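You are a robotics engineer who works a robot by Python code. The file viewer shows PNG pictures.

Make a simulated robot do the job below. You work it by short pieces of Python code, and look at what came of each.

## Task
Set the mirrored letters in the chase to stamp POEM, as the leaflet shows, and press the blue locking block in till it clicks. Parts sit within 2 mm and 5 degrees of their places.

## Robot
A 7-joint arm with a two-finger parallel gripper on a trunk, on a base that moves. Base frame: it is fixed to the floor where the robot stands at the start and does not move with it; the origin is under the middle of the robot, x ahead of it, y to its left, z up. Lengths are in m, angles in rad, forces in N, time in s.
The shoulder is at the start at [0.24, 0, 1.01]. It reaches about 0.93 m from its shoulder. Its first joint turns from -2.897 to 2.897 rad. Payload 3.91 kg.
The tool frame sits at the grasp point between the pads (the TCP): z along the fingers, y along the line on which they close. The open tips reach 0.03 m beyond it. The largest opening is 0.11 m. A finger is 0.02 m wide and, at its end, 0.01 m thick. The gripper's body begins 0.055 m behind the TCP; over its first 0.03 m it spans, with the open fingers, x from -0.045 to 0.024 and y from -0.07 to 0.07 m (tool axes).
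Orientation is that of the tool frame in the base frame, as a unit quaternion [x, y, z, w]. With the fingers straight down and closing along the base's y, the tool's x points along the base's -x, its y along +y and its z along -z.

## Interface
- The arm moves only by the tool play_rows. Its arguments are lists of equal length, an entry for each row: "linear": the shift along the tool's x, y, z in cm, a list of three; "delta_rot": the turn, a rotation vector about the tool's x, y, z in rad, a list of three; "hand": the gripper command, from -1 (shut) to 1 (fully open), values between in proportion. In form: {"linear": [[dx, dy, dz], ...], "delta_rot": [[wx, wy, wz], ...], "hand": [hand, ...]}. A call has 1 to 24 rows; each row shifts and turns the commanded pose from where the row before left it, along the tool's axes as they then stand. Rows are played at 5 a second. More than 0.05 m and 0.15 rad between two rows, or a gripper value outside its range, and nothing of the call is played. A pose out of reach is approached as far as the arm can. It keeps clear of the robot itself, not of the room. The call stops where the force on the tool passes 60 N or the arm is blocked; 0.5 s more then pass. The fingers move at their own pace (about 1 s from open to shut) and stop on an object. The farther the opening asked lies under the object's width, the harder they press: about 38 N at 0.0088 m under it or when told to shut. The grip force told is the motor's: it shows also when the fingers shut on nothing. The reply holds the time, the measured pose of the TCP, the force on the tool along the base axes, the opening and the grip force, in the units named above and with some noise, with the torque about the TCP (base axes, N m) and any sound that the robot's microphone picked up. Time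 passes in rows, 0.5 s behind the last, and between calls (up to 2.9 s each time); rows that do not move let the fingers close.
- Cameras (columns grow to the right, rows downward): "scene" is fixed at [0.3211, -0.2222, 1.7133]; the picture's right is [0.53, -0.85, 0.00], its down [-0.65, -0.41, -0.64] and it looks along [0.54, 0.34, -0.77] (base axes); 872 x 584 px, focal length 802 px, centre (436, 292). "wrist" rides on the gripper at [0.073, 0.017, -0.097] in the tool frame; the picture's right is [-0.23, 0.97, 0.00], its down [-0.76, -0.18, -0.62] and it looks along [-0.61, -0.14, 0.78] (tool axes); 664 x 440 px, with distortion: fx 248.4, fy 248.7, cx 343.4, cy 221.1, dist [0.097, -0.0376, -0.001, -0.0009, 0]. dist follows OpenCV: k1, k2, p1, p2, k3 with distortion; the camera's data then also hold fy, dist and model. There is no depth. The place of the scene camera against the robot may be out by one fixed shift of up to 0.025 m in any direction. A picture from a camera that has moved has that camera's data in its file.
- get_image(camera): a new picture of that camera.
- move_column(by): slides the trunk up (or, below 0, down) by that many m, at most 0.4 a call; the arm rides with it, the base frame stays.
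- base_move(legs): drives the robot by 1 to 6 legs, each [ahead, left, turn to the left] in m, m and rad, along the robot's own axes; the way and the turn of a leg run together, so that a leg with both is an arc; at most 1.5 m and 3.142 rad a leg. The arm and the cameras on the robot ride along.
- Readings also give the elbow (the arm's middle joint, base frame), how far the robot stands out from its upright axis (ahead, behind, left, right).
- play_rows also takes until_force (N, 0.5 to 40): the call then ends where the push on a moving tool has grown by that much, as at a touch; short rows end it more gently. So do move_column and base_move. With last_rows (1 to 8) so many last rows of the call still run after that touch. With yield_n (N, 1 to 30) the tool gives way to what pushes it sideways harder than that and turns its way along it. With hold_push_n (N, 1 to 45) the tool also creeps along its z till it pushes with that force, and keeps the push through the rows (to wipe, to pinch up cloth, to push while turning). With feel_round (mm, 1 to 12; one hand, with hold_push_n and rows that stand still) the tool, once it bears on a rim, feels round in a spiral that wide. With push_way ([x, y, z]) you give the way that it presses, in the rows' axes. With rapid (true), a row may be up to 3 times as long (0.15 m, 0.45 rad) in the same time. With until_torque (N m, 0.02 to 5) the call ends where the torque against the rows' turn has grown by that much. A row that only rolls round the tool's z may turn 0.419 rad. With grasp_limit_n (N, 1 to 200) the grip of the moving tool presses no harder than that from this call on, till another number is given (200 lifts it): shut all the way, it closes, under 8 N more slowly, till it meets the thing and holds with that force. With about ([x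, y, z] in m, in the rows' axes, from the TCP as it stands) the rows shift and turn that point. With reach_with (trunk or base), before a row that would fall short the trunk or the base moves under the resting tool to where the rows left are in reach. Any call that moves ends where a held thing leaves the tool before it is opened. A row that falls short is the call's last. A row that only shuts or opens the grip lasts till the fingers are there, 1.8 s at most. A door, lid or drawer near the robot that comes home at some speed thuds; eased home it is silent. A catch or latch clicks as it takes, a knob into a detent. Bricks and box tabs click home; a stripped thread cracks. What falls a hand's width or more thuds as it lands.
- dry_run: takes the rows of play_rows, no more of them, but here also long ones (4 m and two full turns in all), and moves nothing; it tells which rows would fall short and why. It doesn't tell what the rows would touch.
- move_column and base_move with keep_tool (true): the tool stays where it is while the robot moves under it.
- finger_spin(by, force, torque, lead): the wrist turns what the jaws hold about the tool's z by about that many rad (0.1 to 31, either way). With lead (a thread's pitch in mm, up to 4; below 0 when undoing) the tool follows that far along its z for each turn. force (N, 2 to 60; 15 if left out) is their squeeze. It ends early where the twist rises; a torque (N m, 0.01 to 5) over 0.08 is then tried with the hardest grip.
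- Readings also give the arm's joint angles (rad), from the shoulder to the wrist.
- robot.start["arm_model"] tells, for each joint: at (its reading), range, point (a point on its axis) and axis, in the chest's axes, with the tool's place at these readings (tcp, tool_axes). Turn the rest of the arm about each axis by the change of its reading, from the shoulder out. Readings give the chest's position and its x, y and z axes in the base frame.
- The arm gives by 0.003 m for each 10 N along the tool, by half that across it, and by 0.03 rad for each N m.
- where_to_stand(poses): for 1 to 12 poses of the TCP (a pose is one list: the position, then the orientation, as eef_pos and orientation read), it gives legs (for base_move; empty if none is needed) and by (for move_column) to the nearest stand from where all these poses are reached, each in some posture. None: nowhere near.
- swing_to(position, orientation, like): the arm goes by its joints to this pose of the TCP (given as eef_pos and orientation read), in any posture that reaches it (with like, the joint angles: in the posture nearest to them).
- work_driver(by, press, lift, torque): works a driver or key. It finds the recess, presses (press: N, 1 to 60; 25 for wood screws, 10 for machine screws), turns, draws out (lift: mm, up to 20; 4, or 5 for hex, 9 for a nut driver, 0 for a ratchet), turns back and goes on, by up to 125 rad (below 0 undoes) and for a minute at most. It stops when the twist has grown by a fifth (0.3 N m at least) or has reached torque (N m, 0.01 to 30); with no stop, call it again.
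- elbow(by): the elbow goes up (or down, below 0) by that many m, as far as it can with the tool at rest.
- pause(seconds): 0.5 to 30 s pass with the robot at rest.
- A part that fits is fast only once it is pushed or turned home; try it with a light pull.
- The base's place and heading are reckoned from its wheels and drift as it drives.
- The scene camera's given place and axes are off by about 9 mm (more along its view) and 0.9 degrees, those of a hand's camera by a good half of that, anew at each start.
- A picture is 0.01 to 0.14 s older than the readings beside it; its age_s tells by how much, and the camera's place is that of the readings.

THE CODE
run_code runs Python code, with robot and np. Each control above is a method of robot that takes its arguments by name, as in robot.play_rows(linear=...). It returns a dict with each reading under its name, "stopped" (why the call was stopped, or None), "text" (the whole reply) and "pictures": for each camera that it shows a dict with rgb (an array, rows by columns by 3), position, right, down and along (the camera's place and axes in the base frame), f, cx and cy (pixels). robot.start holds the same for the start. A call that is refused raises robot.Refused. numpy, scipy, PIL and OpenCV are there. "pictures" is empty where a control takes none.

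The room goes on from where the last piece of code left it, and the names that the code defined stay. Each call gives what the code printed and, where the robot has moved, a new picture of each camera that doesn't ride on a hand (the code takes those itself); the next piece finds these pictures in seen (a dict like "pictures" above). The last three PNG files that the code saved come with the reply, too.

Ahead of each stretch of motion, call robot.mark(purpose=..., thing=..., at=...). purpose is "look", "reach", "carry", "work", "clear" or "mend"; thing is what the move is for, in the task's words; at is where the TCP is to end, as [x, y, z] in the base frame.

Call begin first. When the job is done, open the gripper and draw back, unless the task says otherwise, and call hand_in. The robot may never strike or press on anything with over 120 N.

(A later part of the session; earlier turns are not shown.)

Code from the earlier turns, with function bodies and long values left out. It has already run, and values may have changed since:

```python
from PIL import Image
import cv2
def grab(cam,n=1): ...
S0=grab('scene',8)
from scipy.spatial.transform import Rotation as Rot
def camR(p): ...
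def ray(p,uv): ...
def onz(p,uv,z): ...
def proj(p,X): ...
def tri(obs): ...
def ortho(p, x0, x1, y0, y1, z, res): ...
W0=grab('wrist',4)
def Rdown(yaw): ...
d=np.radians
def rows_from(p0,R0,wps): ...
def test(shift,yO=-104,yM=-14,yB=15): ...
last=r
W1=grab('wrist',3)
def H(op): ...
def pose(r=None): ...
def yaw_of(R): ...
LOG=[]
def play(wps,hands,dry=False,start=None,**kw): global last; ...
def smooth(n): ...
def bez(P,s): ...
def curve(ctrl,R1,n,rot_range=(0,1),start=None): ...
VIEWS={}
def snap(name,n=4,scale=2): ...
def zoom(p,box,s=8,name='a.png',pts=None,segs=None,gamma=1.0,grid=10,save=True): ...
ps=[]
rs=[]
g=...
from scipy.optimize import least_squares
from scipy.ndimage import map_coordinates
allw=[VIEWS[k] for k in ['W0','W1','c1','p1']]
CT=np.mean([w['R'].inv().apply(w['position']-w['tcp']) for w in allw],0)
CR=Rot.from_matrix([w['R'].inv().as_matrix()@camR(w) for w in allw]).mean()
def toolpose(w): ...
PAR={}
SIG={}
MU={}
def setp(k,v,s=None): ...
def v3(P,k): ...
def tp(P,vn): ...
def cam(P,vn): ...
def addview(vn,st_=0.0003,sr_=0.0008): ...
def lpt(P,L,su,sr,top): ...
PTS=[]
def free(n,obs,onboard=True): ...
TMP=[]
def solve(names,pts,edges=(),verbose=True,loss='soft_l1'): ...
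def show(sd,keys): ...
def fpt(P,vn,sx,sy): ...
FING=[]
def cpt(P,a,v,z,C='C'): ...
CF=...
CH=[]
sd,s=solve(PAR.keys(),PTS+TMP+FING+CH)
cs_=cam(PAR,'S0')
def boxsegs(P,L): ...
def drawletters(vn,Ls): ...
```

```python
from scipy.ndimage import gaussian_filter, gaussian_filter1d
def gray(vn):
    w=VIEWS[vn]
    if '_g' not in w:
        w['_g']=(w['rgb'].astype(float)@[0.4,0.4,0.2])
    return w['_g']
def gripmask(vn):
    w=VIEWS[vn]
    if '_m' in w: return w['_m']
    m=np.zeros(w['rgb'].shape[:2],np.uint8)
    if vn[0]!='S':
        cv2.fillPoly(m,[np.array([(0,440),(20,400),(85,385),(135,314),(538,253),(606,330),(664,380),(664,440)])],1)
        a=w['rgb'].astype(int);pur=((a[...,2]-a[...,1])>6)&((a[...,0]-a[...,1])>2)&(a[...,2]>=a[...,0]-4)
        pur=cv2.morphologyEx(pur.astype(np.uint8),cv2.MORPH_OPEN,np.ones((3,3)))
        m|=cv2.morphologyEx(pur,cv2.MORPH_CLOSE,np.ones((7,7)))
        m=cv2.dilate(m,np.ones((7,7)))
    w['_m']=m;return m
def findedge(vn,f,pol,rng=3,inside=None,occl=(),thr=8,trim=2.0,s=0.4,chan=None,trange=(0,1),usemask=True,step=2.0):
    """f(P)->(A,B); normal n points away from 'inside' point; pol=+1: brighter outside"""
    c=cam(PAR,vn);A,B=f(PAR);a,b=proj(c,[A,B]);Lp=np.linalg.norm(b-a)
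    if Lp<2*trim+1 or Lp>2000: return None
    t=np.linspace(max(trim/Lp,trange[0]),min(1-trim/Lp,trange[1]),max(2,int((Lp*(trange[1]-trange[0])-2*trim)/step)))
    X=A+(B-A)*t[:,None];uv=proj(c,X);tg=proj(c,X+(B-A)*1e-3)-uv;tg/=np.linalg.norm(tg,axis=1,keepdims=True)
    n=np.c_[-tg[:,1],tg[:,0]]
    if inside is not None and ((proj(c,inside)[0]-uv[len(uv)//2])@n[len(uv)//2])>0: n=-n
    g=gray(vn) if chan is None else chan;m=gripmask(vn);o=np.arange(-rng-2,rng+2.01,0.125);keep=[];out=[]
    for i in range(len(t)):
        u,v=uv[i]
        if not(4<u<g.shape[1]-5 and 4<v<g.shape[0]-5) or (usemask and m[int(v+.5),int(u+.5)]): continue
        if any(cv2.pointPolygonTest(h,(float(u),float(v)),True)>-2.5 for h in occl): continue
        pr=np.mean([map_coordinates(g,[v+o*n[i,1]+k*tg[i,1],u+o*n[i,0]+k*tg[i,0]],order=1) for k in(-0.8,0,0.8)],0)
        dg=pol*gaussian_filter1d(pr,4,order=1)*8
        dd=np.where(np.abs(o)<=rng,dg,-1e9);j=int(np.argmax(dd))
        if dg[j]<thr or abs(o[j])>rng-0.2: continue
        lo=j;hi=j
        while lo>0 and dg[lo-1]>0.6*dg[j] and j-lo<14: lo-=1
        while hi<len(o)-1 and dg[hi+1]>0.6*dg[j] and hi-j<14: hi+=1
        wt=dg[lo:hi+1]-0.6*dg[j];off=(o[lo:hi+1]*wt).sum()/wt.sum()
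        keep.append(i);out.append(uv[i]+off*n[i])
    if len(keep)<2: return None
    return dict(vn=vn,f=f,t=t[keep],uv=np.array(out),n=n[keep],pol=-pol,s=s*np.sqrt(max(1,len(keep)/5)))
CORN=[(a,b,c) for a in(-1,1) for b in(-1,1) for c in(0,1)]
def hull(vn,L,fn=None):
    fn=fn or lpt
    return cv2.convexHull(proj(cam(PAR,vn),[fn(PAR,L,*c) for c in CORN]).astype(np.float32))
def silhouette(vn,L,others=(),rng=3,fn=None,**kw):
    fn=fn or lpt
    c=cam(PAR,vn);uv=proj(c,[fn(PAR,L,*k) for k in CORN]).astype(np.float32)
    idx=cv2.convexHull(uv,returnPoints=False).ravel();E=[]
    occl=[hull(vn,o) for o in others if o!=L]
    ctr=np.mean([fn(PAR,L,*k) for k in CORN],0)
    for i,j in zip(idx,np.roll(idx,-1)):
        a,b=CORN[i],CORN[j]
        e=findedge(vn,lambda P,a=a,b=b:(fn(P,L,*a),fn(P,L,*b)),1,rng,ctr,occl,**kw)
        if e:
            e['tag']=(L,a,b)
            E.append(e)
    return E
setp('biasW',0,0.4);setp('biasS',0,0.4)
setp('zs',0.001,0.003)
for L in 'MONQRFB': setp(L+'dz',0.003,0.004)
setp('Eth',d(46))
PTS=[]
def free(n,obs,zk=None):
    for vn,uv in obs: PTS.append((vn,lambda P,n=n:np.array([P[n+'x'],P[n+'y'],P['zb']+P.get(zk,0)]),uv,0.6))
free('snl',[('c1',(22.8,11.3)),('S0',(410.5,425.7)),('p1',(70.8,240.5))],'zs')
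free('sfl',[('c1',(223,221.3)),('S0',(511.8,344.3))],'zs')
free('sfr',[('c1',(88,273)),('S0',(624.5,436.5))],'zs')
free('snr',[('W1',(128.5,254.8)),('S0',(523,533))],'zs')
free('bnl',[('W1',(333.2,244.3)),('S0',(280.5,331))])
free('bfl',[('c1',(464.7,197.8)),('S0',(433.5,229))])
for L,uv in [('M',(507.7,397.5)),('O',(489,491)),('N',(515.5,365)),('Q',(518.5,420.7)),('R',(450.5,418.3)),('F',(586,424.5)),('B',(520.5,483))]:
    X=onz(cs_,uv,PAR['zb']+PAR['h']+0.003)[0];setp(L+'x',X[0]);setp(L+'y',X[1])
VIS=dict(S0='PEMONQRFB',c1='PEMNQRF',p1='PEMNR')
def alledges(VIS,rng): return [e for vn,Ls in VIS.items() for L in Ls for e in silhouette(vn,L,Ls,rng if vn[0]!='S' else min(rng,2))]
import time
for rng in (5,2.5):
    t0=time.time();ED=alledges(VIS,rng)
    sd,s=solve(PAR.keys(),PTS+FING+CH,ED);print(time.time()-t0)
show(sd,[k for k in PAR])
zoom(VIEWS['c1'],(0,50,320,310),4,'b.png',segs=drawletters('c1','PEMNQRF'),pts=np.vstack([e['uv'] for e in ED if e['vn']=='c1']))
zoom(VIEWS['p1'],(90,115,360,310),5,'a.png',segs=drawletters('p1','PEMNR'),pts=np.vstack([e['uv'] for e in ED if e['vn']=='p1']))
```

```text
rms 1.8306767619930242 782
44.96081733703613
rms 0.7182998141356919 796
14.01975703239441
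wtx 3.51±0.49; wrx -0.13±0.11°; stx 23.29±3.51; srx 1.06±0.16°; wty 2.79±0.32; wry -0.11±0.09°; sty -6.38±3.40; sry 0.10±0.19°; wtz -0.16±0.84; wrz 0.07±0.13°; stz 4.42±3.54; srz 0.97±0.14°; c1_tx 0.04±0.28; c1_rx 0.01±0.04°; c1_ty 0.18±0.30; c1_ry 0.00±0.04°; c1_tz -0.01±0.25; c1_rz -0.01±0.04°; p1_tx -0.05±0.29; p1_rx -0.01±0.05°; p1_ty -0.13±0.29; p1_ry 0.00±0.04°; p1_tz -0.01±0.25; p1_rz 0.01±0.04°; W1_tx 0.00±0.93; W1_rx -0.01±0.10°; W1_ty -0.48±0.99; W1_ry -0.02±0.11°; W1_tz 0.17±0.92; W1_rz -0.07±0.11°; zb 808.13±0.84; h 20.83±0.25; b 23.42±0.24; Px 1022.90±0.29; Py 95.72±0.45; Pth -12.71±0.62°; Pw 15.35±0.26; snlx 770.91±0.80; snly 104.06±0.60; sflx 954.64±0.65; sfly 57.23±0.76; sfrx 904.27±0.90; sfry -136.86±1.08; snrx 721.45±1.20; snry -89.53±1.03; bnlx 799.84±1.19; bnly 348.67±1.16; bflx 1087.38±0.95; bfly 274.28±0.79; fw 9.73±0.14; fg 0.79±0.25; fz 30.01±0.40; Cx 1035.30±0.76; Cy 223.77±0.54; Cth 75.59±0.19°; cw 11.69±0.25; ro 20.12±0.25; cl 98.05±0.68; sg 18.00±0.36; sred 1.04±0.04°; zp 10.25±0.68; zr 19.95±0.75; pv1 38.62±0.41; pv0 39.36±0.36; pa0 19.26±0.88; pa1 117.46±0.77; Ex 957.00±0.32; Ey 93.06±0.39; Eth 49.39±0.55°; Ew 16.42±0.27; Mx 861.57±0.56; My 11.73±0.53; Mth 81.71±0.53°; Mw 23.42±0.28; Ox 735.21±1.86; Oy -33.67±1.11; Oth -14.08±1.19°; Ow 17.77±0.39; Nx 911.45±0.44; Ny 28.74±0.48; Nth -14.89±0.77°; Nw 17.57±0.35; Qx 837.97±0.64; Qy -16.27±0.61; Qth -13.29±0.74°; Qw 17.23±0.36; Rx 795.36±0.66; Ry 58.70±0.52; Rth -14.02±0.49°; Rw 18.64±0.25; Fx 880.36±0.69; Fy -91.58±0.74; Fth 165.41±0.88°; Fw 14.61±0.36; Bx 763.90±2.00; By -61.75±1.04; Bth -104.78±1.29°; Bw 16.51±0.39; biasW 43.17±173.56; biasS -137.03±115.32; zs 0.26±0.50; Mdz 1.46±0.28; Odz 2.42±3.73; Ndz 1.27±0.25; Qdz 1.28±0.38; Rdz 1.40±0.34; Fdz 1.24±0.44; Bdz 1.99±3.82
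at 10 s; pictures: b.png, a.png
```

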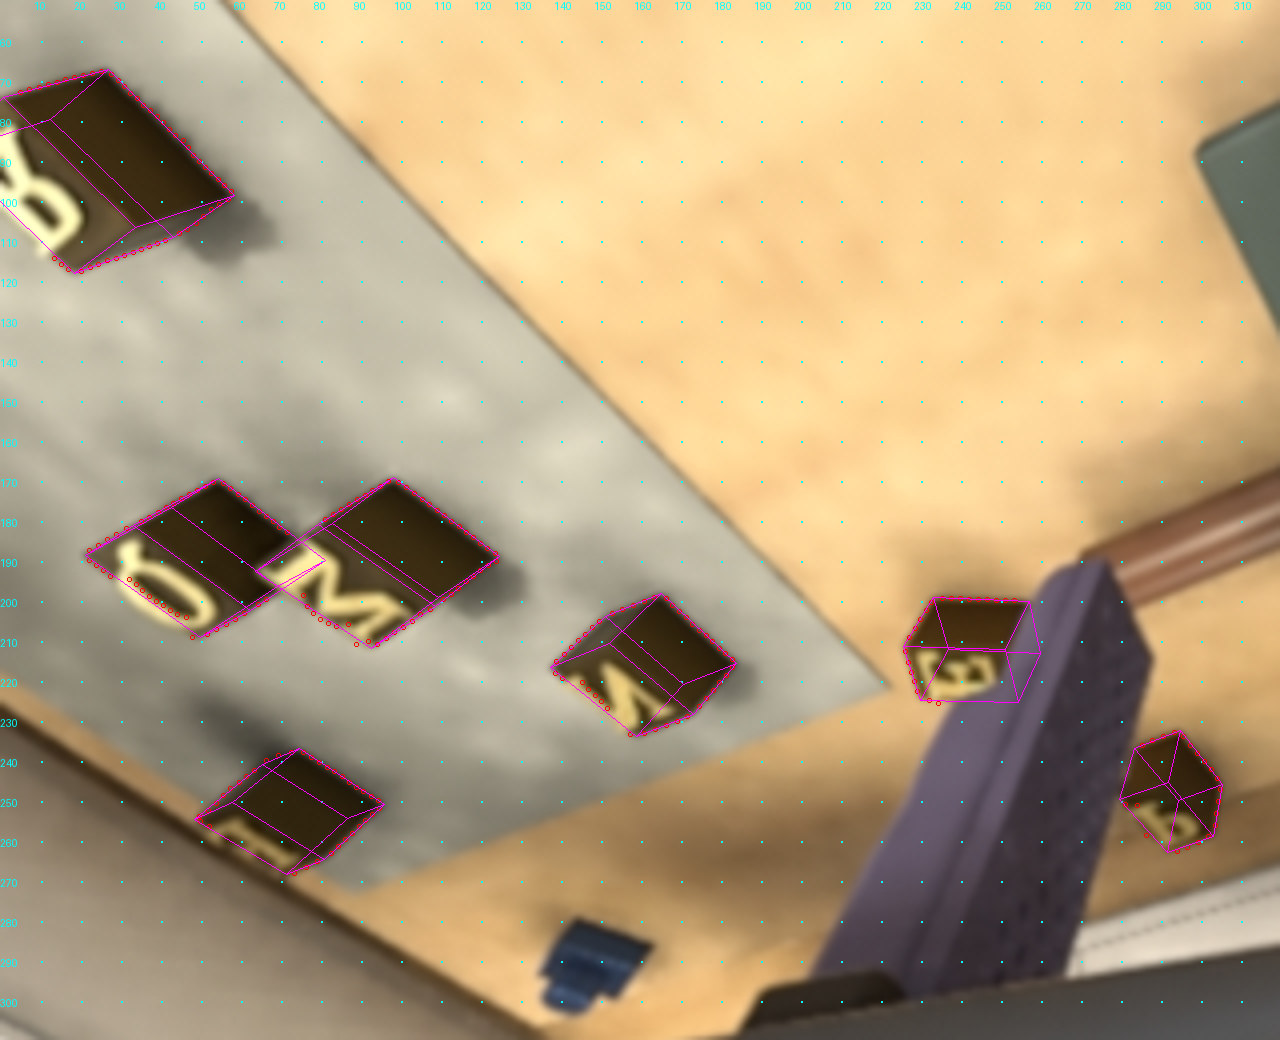

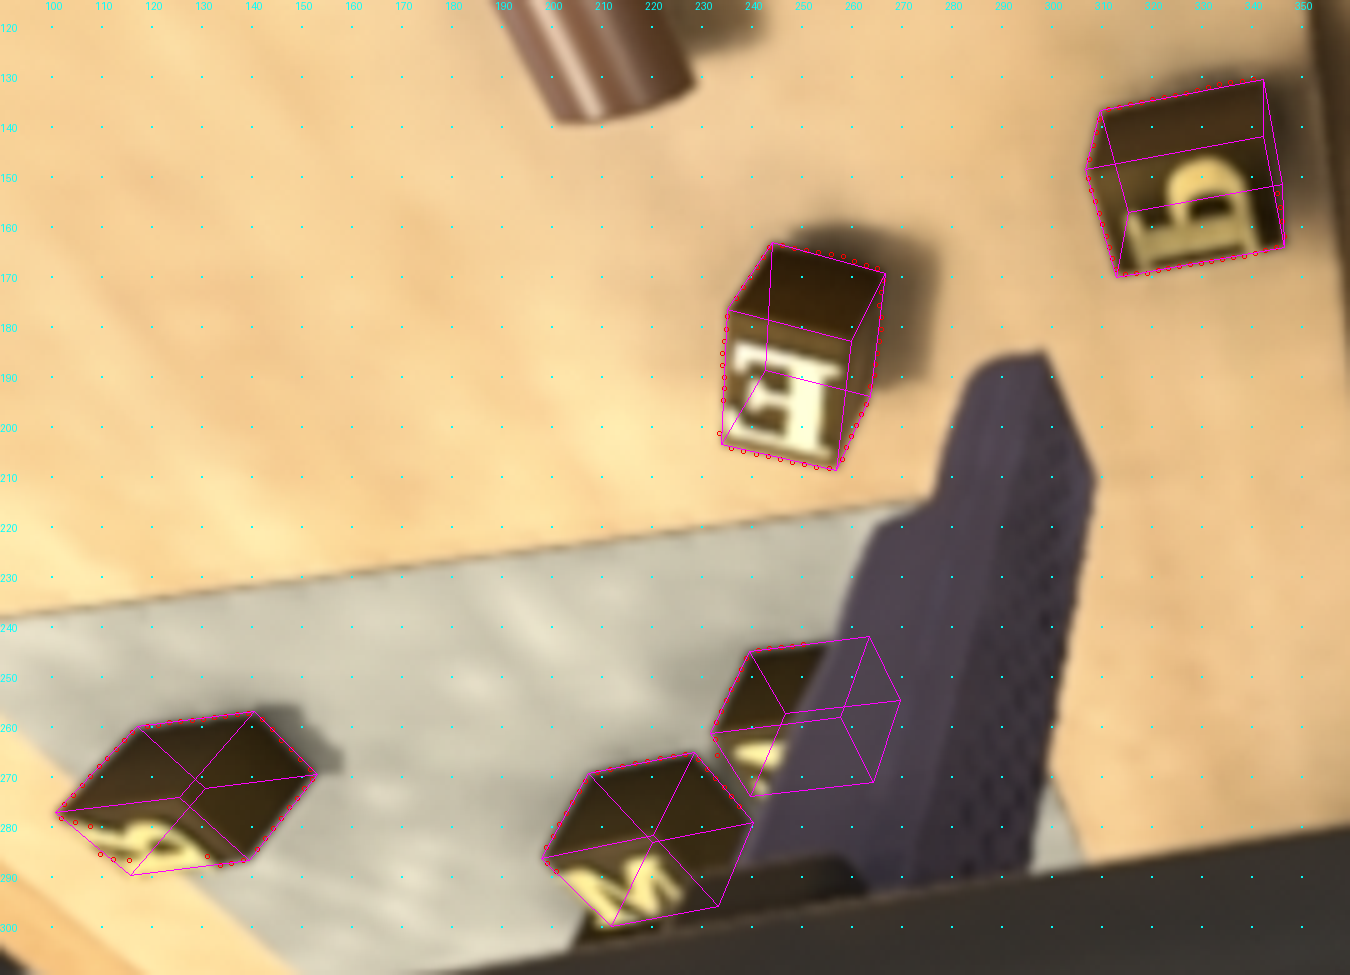

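```python
zoom(S0,(605,370,645,410),24,'a.png',gamma=0.7)
zoom(VIEWS['c1'],(125,270,175,310),24,'b.png',gamma=0.7)
# flatten the leaflet from the wrist picture
cS=cam(PAR,'S0');ztab=PAR['zb']-0.006
A=onz(cS,(432,204),ztab)[0];B=onz(cS,(635,356),ztab)[0]
e=(A-B)/np.linalg.norm(A-B); nrm=np.array([e[1],-e[0],0]);up=nrm*np.sin(d(28.2))+np.array([0,0,np.cos(d(28.2))])
def flat(c,s0,s1,t0,t1,res):
    ss=np.arange(s0,s1,res);tt=np.arange(t1,t0,-res);Sg,Tg=np.meshgrid(ss,tt)
    X=A-Sg.ravel()[:,None]*e+Tg.ravel()[:,None]*up
    uv=proj(c,X).astype(np.float32)
    return cv2.remap(c['rgb'],uv[:,0].reshape(Sg.shape),uv[:,1].reshape(Sg.shape),cv2.INTER_CUBIC)
f1=flat(cS,0,0.42,0,0.30,0.0003);f2=flat(cam(PAR,'p1'),0,0.42,0,0.15,0.0003)
Image.fromarray(np.vstack([f1,f2])).save('c.png')
```

```text
code18:11: RuntimeWarning: overflow encountered in cast
  uv=proj(c,X).astype(np.float32)
at 10 s; pictures: a.png, b.png, c.png
```

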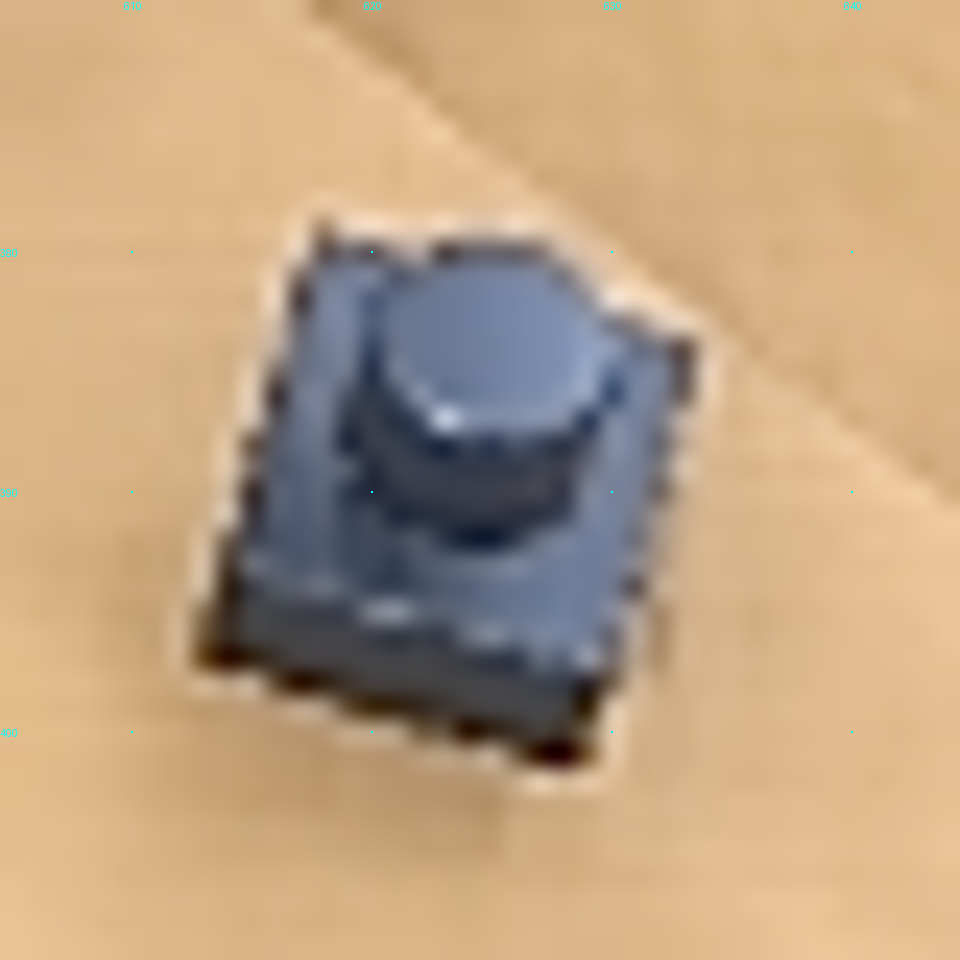

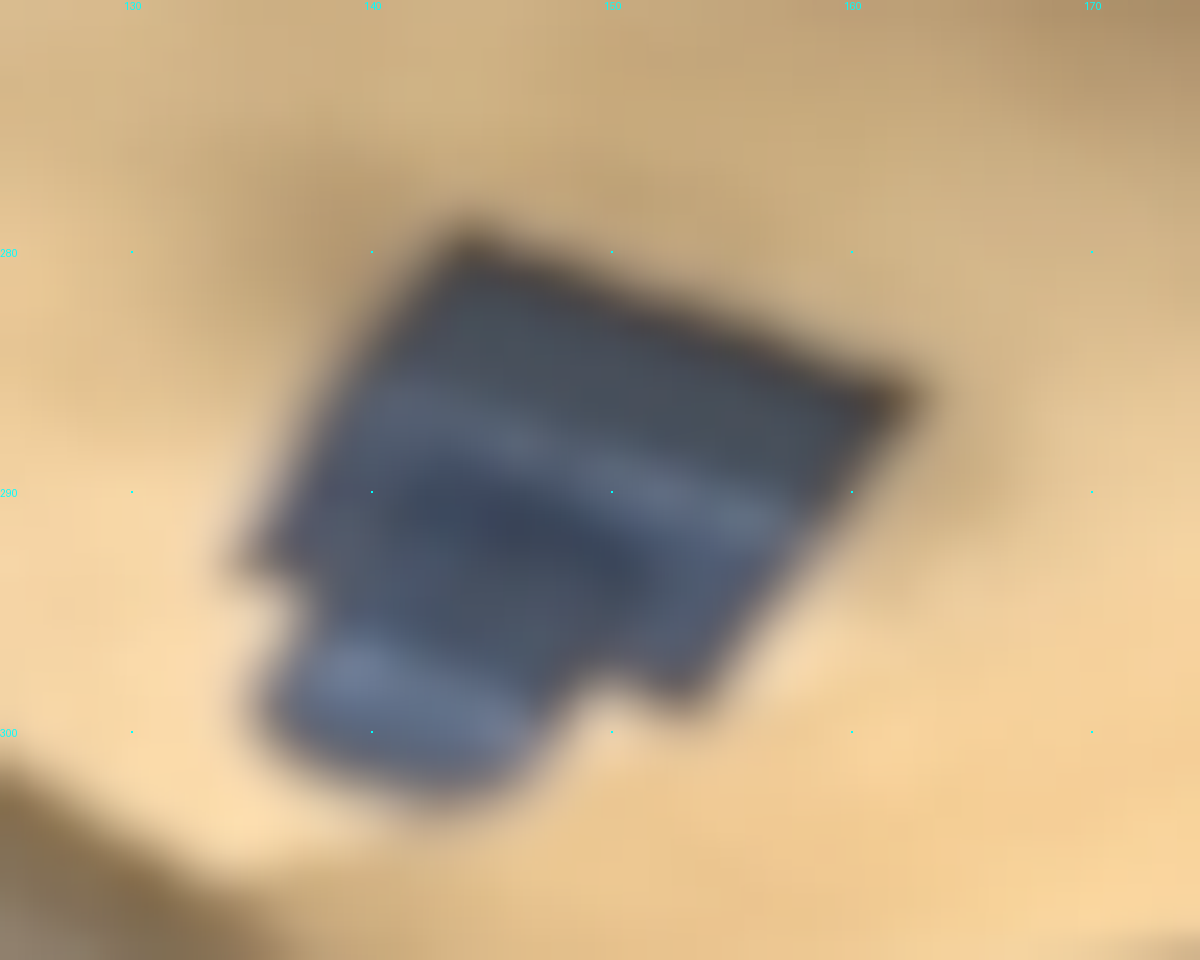

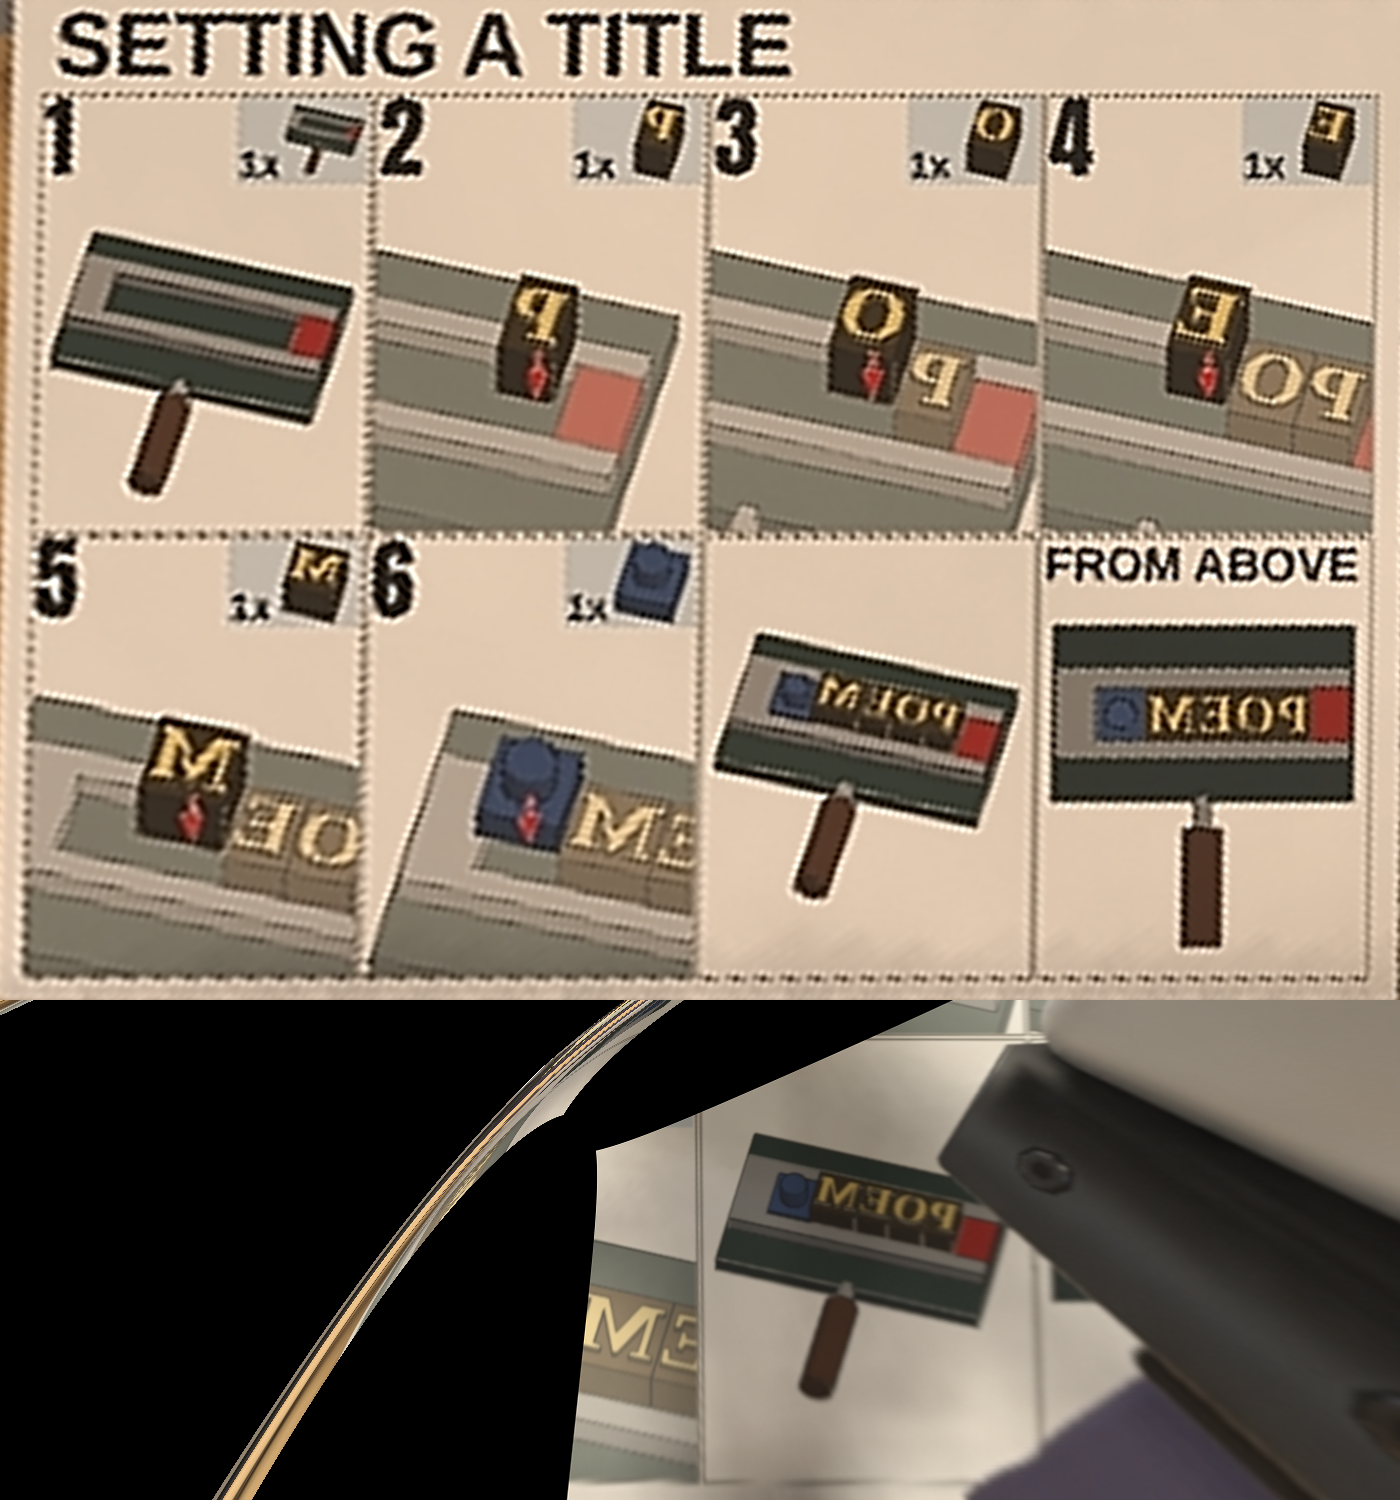

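```python
def kpt(P,L,su,sr,top):
    th=P[L+'th'];u=np.array([np.cos(th),np.sin(th),0]);r_=np.array([np.sin(th),-np.cos(th),0])
    return np.array([P[L+'x'],P[L+'y'],P['zb']+P.get(L+'dz',0)+top*P['Kh']])+u*su*P['Kb']/2+r_*sr*P['Kw']/2
for k,v in dict(Kx=0.95,Ky=-0.11,Kth=d(12),Kb=0.023,Kw=0.021,Kh=0.01).items(): setp(k,v)
KP=[(vn,lambda P,c=c:kpt(P,'K',*c),uv,0.5) for vn,uv,c in [('S0',(617.8,378.8),(1,-1,1)),('S0',(633.5,383.7),(1,1,1)),('S0',(629.8,397.3),(-1,1,1)),('S0',(614,393),(-1,-1,1)),('S0',(612.4,397),(-1,-1,0)),('S0',(628.8,401.6),(-1,1,0)),('c1',(144,278.3),(-1,-1,0)),('c1',(163.5,285.5),(1,-1,0)),('c1',(133.8,293.3),(-1,1,1)),('c1',(153.3,299.5),(1,1,1))]]
kk=['Kx','Ky','Kth','Kb','Kw','Kh']
sd,s=solve(kk,KP);show(sd,kk)
print(tri([(cam(PAR,'S0'),(625,383.8)),(cam(PAR,'c1'),(141.5,299.7))]))
# chase edges
setp('ci',0.0122)
def chase_edges(vn,C='C',rng=2.5,occl=(),which=None,a0=0.003,a1=0.095,**kw):
    E=[];mid=lambda a,v,z:cpt(PAR,a,v,PAR[z],C)
    def add(tag,f,inside,pol=-1,**k2):
        if which and tag not in which: return
        e=findedge(vn,f,pol,rng,inside,occl,**{**kw,**k2})
        if e: e['tag']=tag;E.append(e)
    for sg in(-1,1):
        add('in%d'%sg,lambda P,sg=sg:(cpt(P,a0,sg*P['ci'],P['zr'],C),cpt(P,a1,sg*P['ci'],P['zr'],C)),mid(.05,sg*.016,'zr'))
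        add('out%d'%sg,lambda P,sg=sg:(cpt(P,-0.016,sg*P['ro'],P['zr'],C),cpt(P,0.114,sg*P['ro'],P['zr'],C)),mid(.05,sg*.016,'zr'))
    add('gi',lambda P:(cpt(P,P['cl'],-.011,P['zr'],C),cpt(P,P['cl'],.011,P['zr'],C)),mid(.107,0,'zr'))
    add('ri',lambda P:(cpt(P,0,-.011,P['zr'],C),cpt(P,0,.011,P['zr'],C)),mid(-.01,0,'zr'),thr=4)
    return E
CE=chase_edges('c1')
print([(e['tag'],len(e['t'])) for e in CE])
ck=['Cx','Cy','Cth','ci','ro','cl','cw','sg','sred','zr','zp','pv0','pv1','pa0','pa1']
sd,s=solve(ck,CH,CE);show(sd,ck)
def drawchase(vn,C='C'):
    c=cam(PAR,vn);P=PAR;z=P['zr'];S=[]
    def L(a0,v0,a1,v1,z=z): S.append(proj(c,[cpt(P,a0+(a1-a0)*t,v0+(v1-v0)*t,z,C) for t in np.linspace(0,1,12)]))
    for sg in(-1,1):
        L(-P['sred'],sg*P['ci'],P['cl']+P['sg'],sg*P['ci']);L(-P['sred'],sg*P['ro'],P['cl']+P['sg'],sg*P['ro'])
    for a in(-P['sred'],0,P['cl'],P['cl']+P['sg']): L(a,-P['ci'],a,P['ci'])
    L(0,-P['ci'],0,P['ci'],P['zp'])
    return S
zoom(VIEWS['c1'],(290,25,450,230),7,'a.png',segs=drawchase('c1'),pts=np.vstack([e['uv'] for e in CE]))
def chaseflat(vn,z=None,C='C',res=0.0001,ar=(-0.03,0.125),vr=(-0.03,0.03)):
    c=cam(PAR,vn);z=PAR['zr'] if z is None else z
    aa=np.arange(ar[1],ar[0],-res);vv=np.arange(vr[1],vr[0],-res);Ag,Vg=np.meshgrid(aa,vv)
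    X=cpt(PAR,Ag.ravel(),Vg.ravel(),np.full(Ag.size,z),C).T
    uv=np.clip(proj(c,X),-1e4,1e4).astype(np.float32)
    return cv2.remap(c['rgb'],uv[:,0].reshape(Ag.shape),uv[:,1].reshape(Ag.shape),cv2.INTER_CUBIC)
Image.fromarray(np.vstack([chaseflat('c1'),chaseflat('S0')])).save('b.png')
```

```text
rms 0.37418393604840305 20
Kx 964.35±0.24; Ky -106.62±0.25; Kth 11.82±0.88°; Kb 22.93±0.45; Kw 21.40±0.51; Kh 10.01±0.39
(array([ 0.96470164, -0.10659179,  0.8282226 ]), [array([ 0. , -0.1]), array([-0. , -0.1])])
[('in-1', 49), ('out-1', 72), ('in1', 31), ('out1', 45), ('gi', 14), ('ri', 6)]
rms 0.22654879706663067 263
Cx 1035.20±0.40; Cy 223.62±0.16; Cth 75.57±0.10°; ci 12.55±0.10; ro 20.02±0.10; cl 98.20±0.33; cw 11.65±0.26; sg 17.86±0.25; sred 1.03±0.03°; zr 20.19±0.52; zp 10.27±0.59; pv0 39.20±0.30; pv1 38.77±0.36; pa0 19.31±0.76; pa1 117.41±0.48
at 10 s; pictures: a.png, b.png
```

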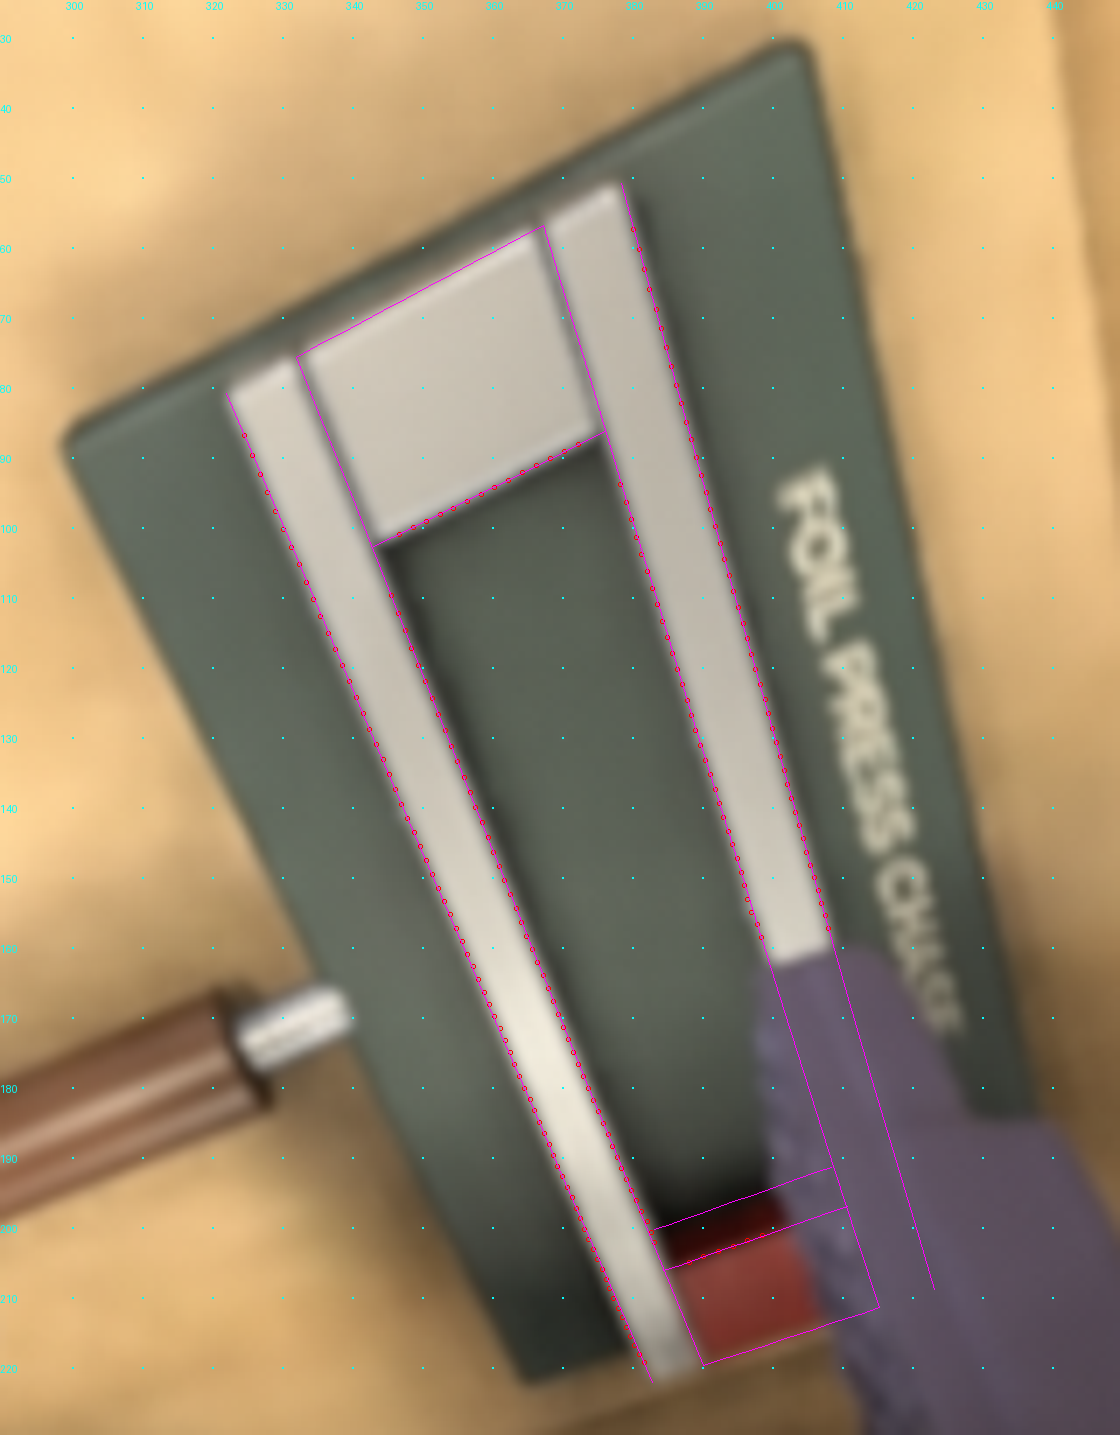

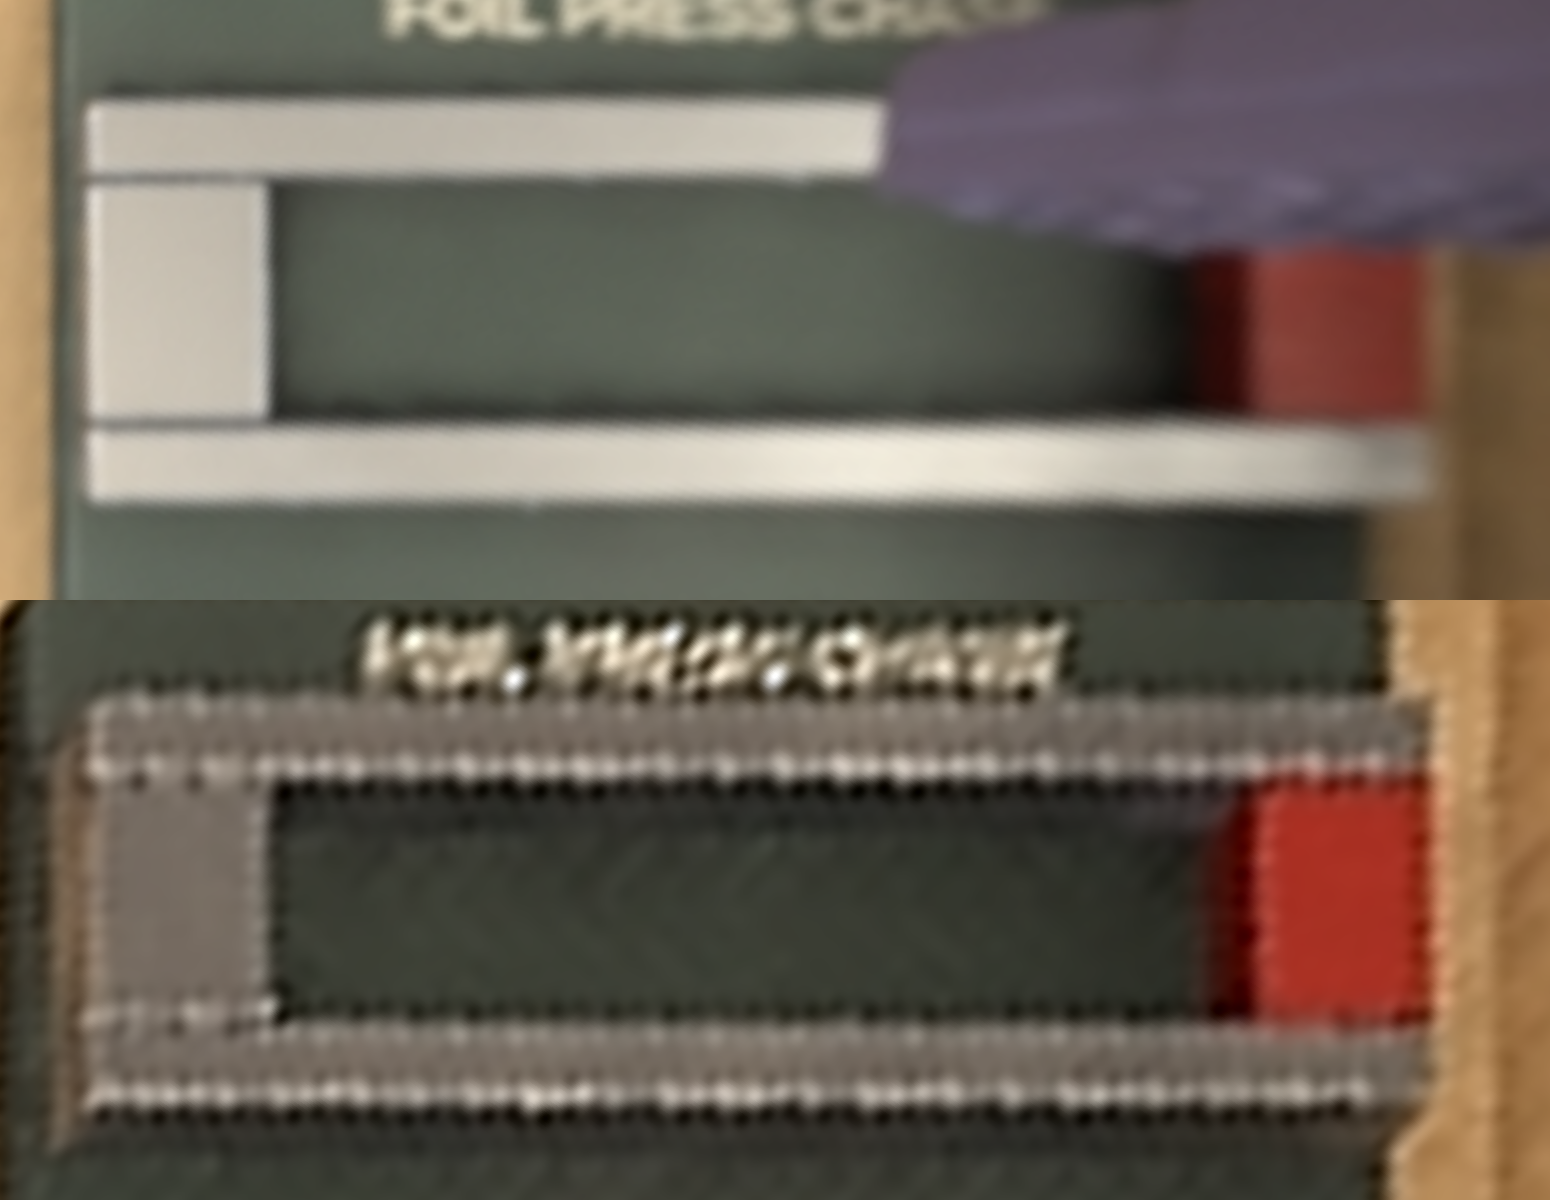

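```python
def cur():
    return toolpose(robot.get_image(camera='wrist')['pictures']['wrist'])
def pose(r=None): return cur()
def snap(name,n=4,scale=2,save=True):
    w=grab('wrist',n); w['opening']=last['opening']; VIEWS[name]=w; addview(name)
    if save: Image.fromarray(w['rgb']).resize((664*scale,440*scale),Image.BICUBIC).save('w.png')
    return w
for vn in ['c1','p1']:
    p,R=toolpose(VIEWS[vn]);print(p.round(4),VIEWS[vn]['tcp'],yaw_of(R),np.degrees(R.apply([0,0,1])[:2]).round(2))
GZ=PAR['zb']+0.012+0.03
tgt=np.array([PAR['Px'],PAR['Py'],GZ]);Rg=Rdown(PAR['Pth']-np.pi/2)
robot.mark(purpose='reach',thing='letter P',at=[float(x) for x in tgt])
wps=curve([tgt+[0,0,0.026],tgt+[0,0,0.018],tgt],Rg,7,(0,0.6))
play(wps,[H(0.042)]*7);w=snap('p2')
ED2=silhouette('p2','P',rng=3)
zoom(w,(270,140,410,250),9,'a.png',segs=drawletters('p2','P'),gamma=0.7)
```

```text
[0.9603 0.2141 0.9252] [0.9608 0.2145 0.9249] -24.98732361614796 [-0.07  0.07]
[1.0264 0.0846 0.8873] [1.0261 0.0849 0.8881] -100.2015174386245 [ 0.25 -0.02]
t 11.4 pos [1.01945516 0.09623185 0.85095336] err mm [-3.4  0.5  0.8] rot err deg [-0.06 -0.19  0.24] yaw -102.47 F [-1.5, -0.4, 0.0] T [0.03, 0.02, 0.0] open 0.0421 grip 0.1 stopped None
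   ['joint angles: [0.674, 1.686, -1.587, 1.417, -1.457, 1.571, -0.609]', "joints allow a turn about the tool's z of: [3.665, -2.269]"]
at 11 s; pictures: scene, w.png, a.png
```

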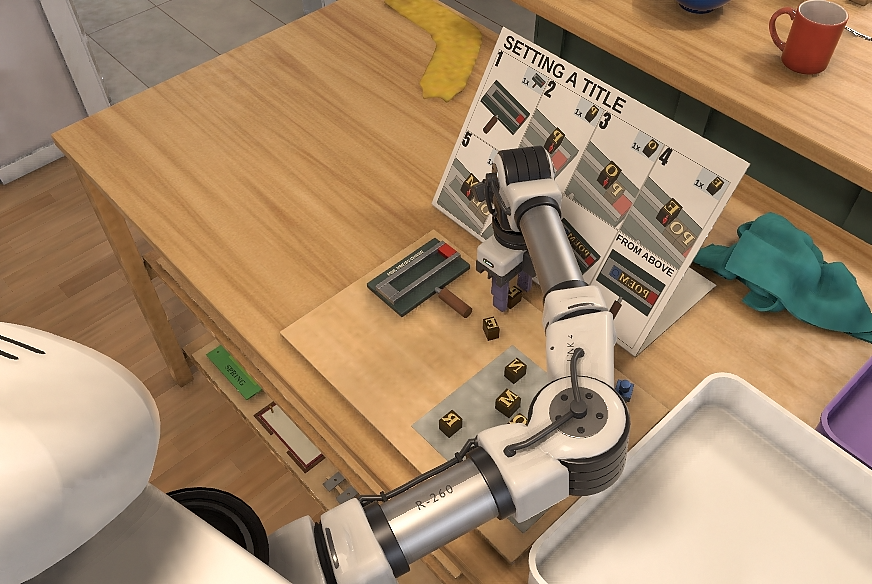

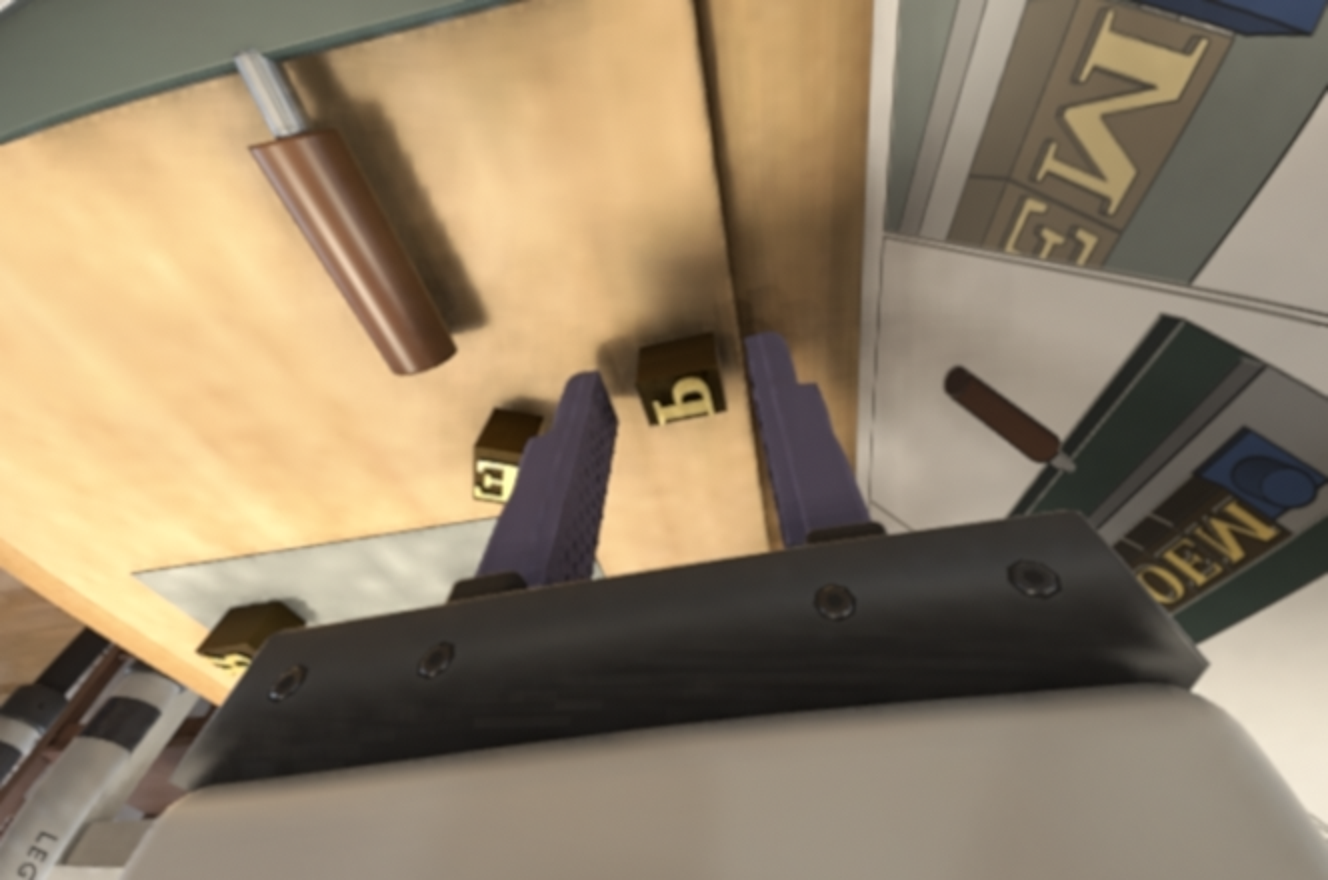

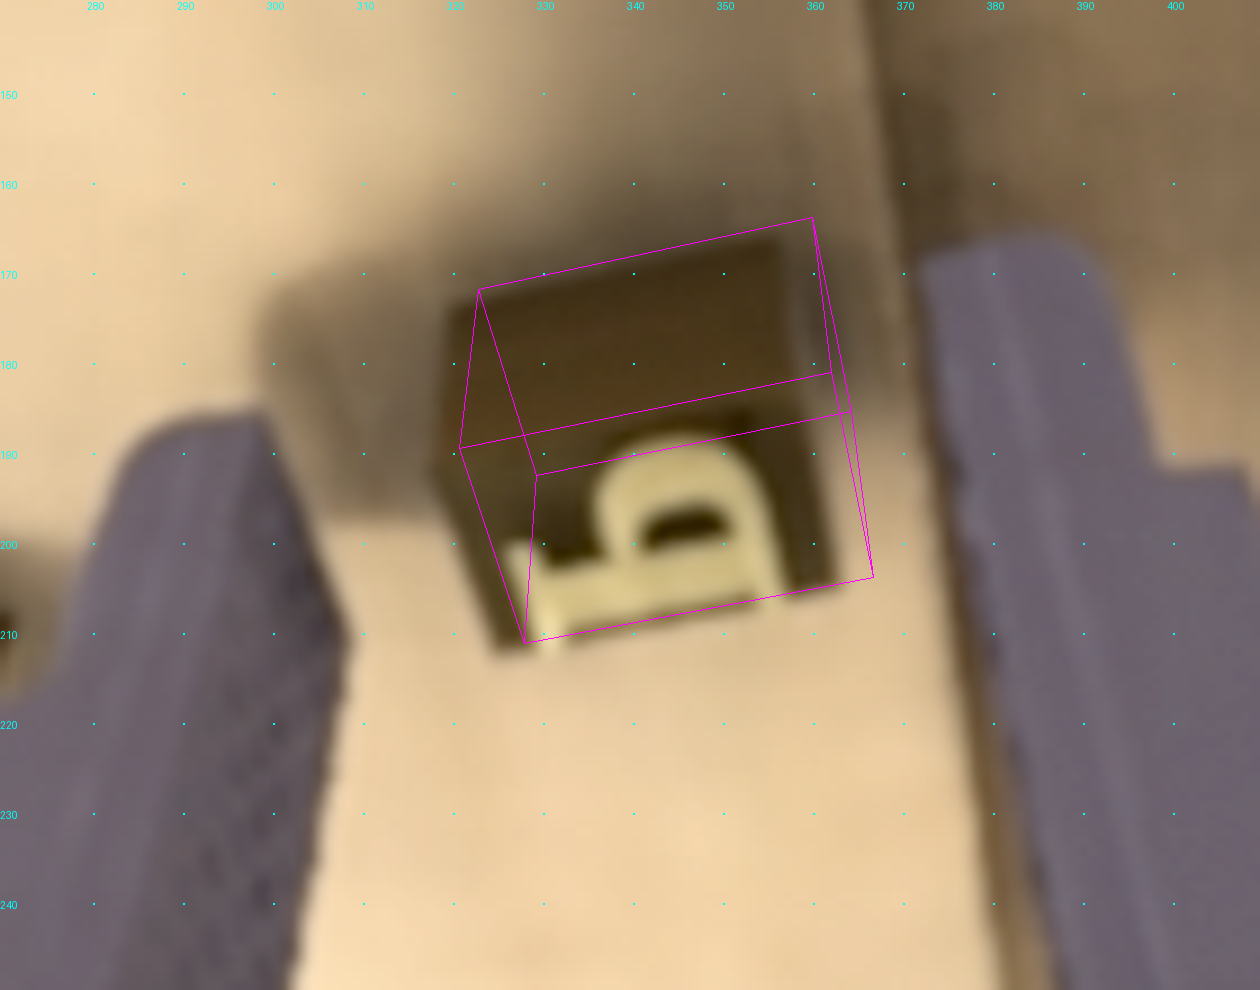

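```python
AM=robot.start['arm_model']
def fk(r):
    q=np.array(r['joint angles'])-np.array(AM['at'])
    p=np.array(AM['tcp'],float);M=np.array(AM['tool_axes'],float).T
    for i in range(6,-1,-1):
        ax=np.array(AM['axis'][i]);Rr=Rot.from_rotvec(ax/np.linalg.norm(ax)*q[i]).as_matrix();pt=np.array(AM['point'][i])
        p=pt+Rr@(p-pt);M=Rr@M
    C=np.array(r['chest axes']).T
    return np.array(r['chest position'])+C@p,Rot.from_matrix(C@M)
print(last['text'])
for r,vn in zip(LOG,['c1','p1','p2']):
    p,R=fk(r);pc,Rc=toolpose(VIEWS[vn]);Re=Rot.from_quat(r['orientation'])
    print(vn,'fk',p.round(4),round(yaw_of(R),2),'cam',pc.round(4),round(yaw_of(Rc),2),'eef',r['eef_pos'],round(yaw_of(Re),2),r['chest position'],r['robot x, y, heading'])
    print('   tilt',np.degrees(R.apply([0,0,1])[:2]).round(2),np.degrees(Rc.apply([0,0,1])[:2]).round(2),np.degrees(Re.apply([0,0,1])[:2]).round(2))
print(tgt)
w2=robot.get_image(camera='wrist')['pictures']['wrist'];print(w2['position'],w2['age_s'],np.abs(w2['rgb'].astype(int)-VIEWS['p2']['rgb']).mean())
```

```text
clock: 11.4
eef_pos: [1.021, 0.0954, 0.8495]
orientation: [0.78, 0.626, 0.001, 0.001]
wrist_force: [-1.5, -0.4, 0.0]
ft_torque: [0.03, 0.02, 0.0]
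opening: 0.0421
grip_force: 0.1
joint angles: [0.674, 1.686, -1.587, 1.417, -1.457, 1.571, -0.609]
elbow: [0.7335, -0.1217, 1.0516]
joints allow a turn about the tool's z of: [3.665, -2.269]
trunk travel left (down, up): [-0.525, 0.157]
robot x, y, heading: [0.1958, 0.0713, -0.003]
stands out: [0.891, 0.34, 0.34, 0.34]
chest position: [0.3307, 0.0733, 1.0107]
chest axes: [[1.0, 0.0008, 0.0], [-0.0008, 1.0, 0.0], [0.0, 0.0, 1.0]]
c1 fk [0.9614 0.2137 0.9262] -25.0 cam [0.9603 0.2141 0.9252] -24.99 eef [0.9608, 0.2145, 0.9249] -24.96 [0.3307, 0.0733, 1.0107] [0.1958, 0.0713, -0.003]
   tilt [-0.06  0.1 ] [-0.07  0.07] [-0.11  0.02]
p1 fk [1.0259 0.0845 0.8885] -100.08 cam [1.0264 0.0846 0.8873] -100.2 eef [1.0261, 0.0849, 0.8881] -100.3 [0.3306, 0.0733, 1.0107] [0.1958, 0.0713, -0.003]
   tilt [ 0.21 -0.06] [ 0.25 -0.02] [ 0.32 -0.03]
p2 fk [1.0217 0.0955 0.8513] -102.54 cam [1.0195 0.0962 0.851 ] -102.47 eef [1.021, 0.0954, 0.8495] -102.5 [0.3307, 0.0733, 1.0107] [0.1958, 0.0713, -0.003]
   tilt [ 0.17 -0.05] [ 0.19 -0.06] [ 0.16 -0.02]
[1.02290371 0.0957245  0.85012704]
[1.0521 0.1635 0.9484] 0.065 0.8329876323475721
at 11 s; pictures: none, as the robot has not moved
```

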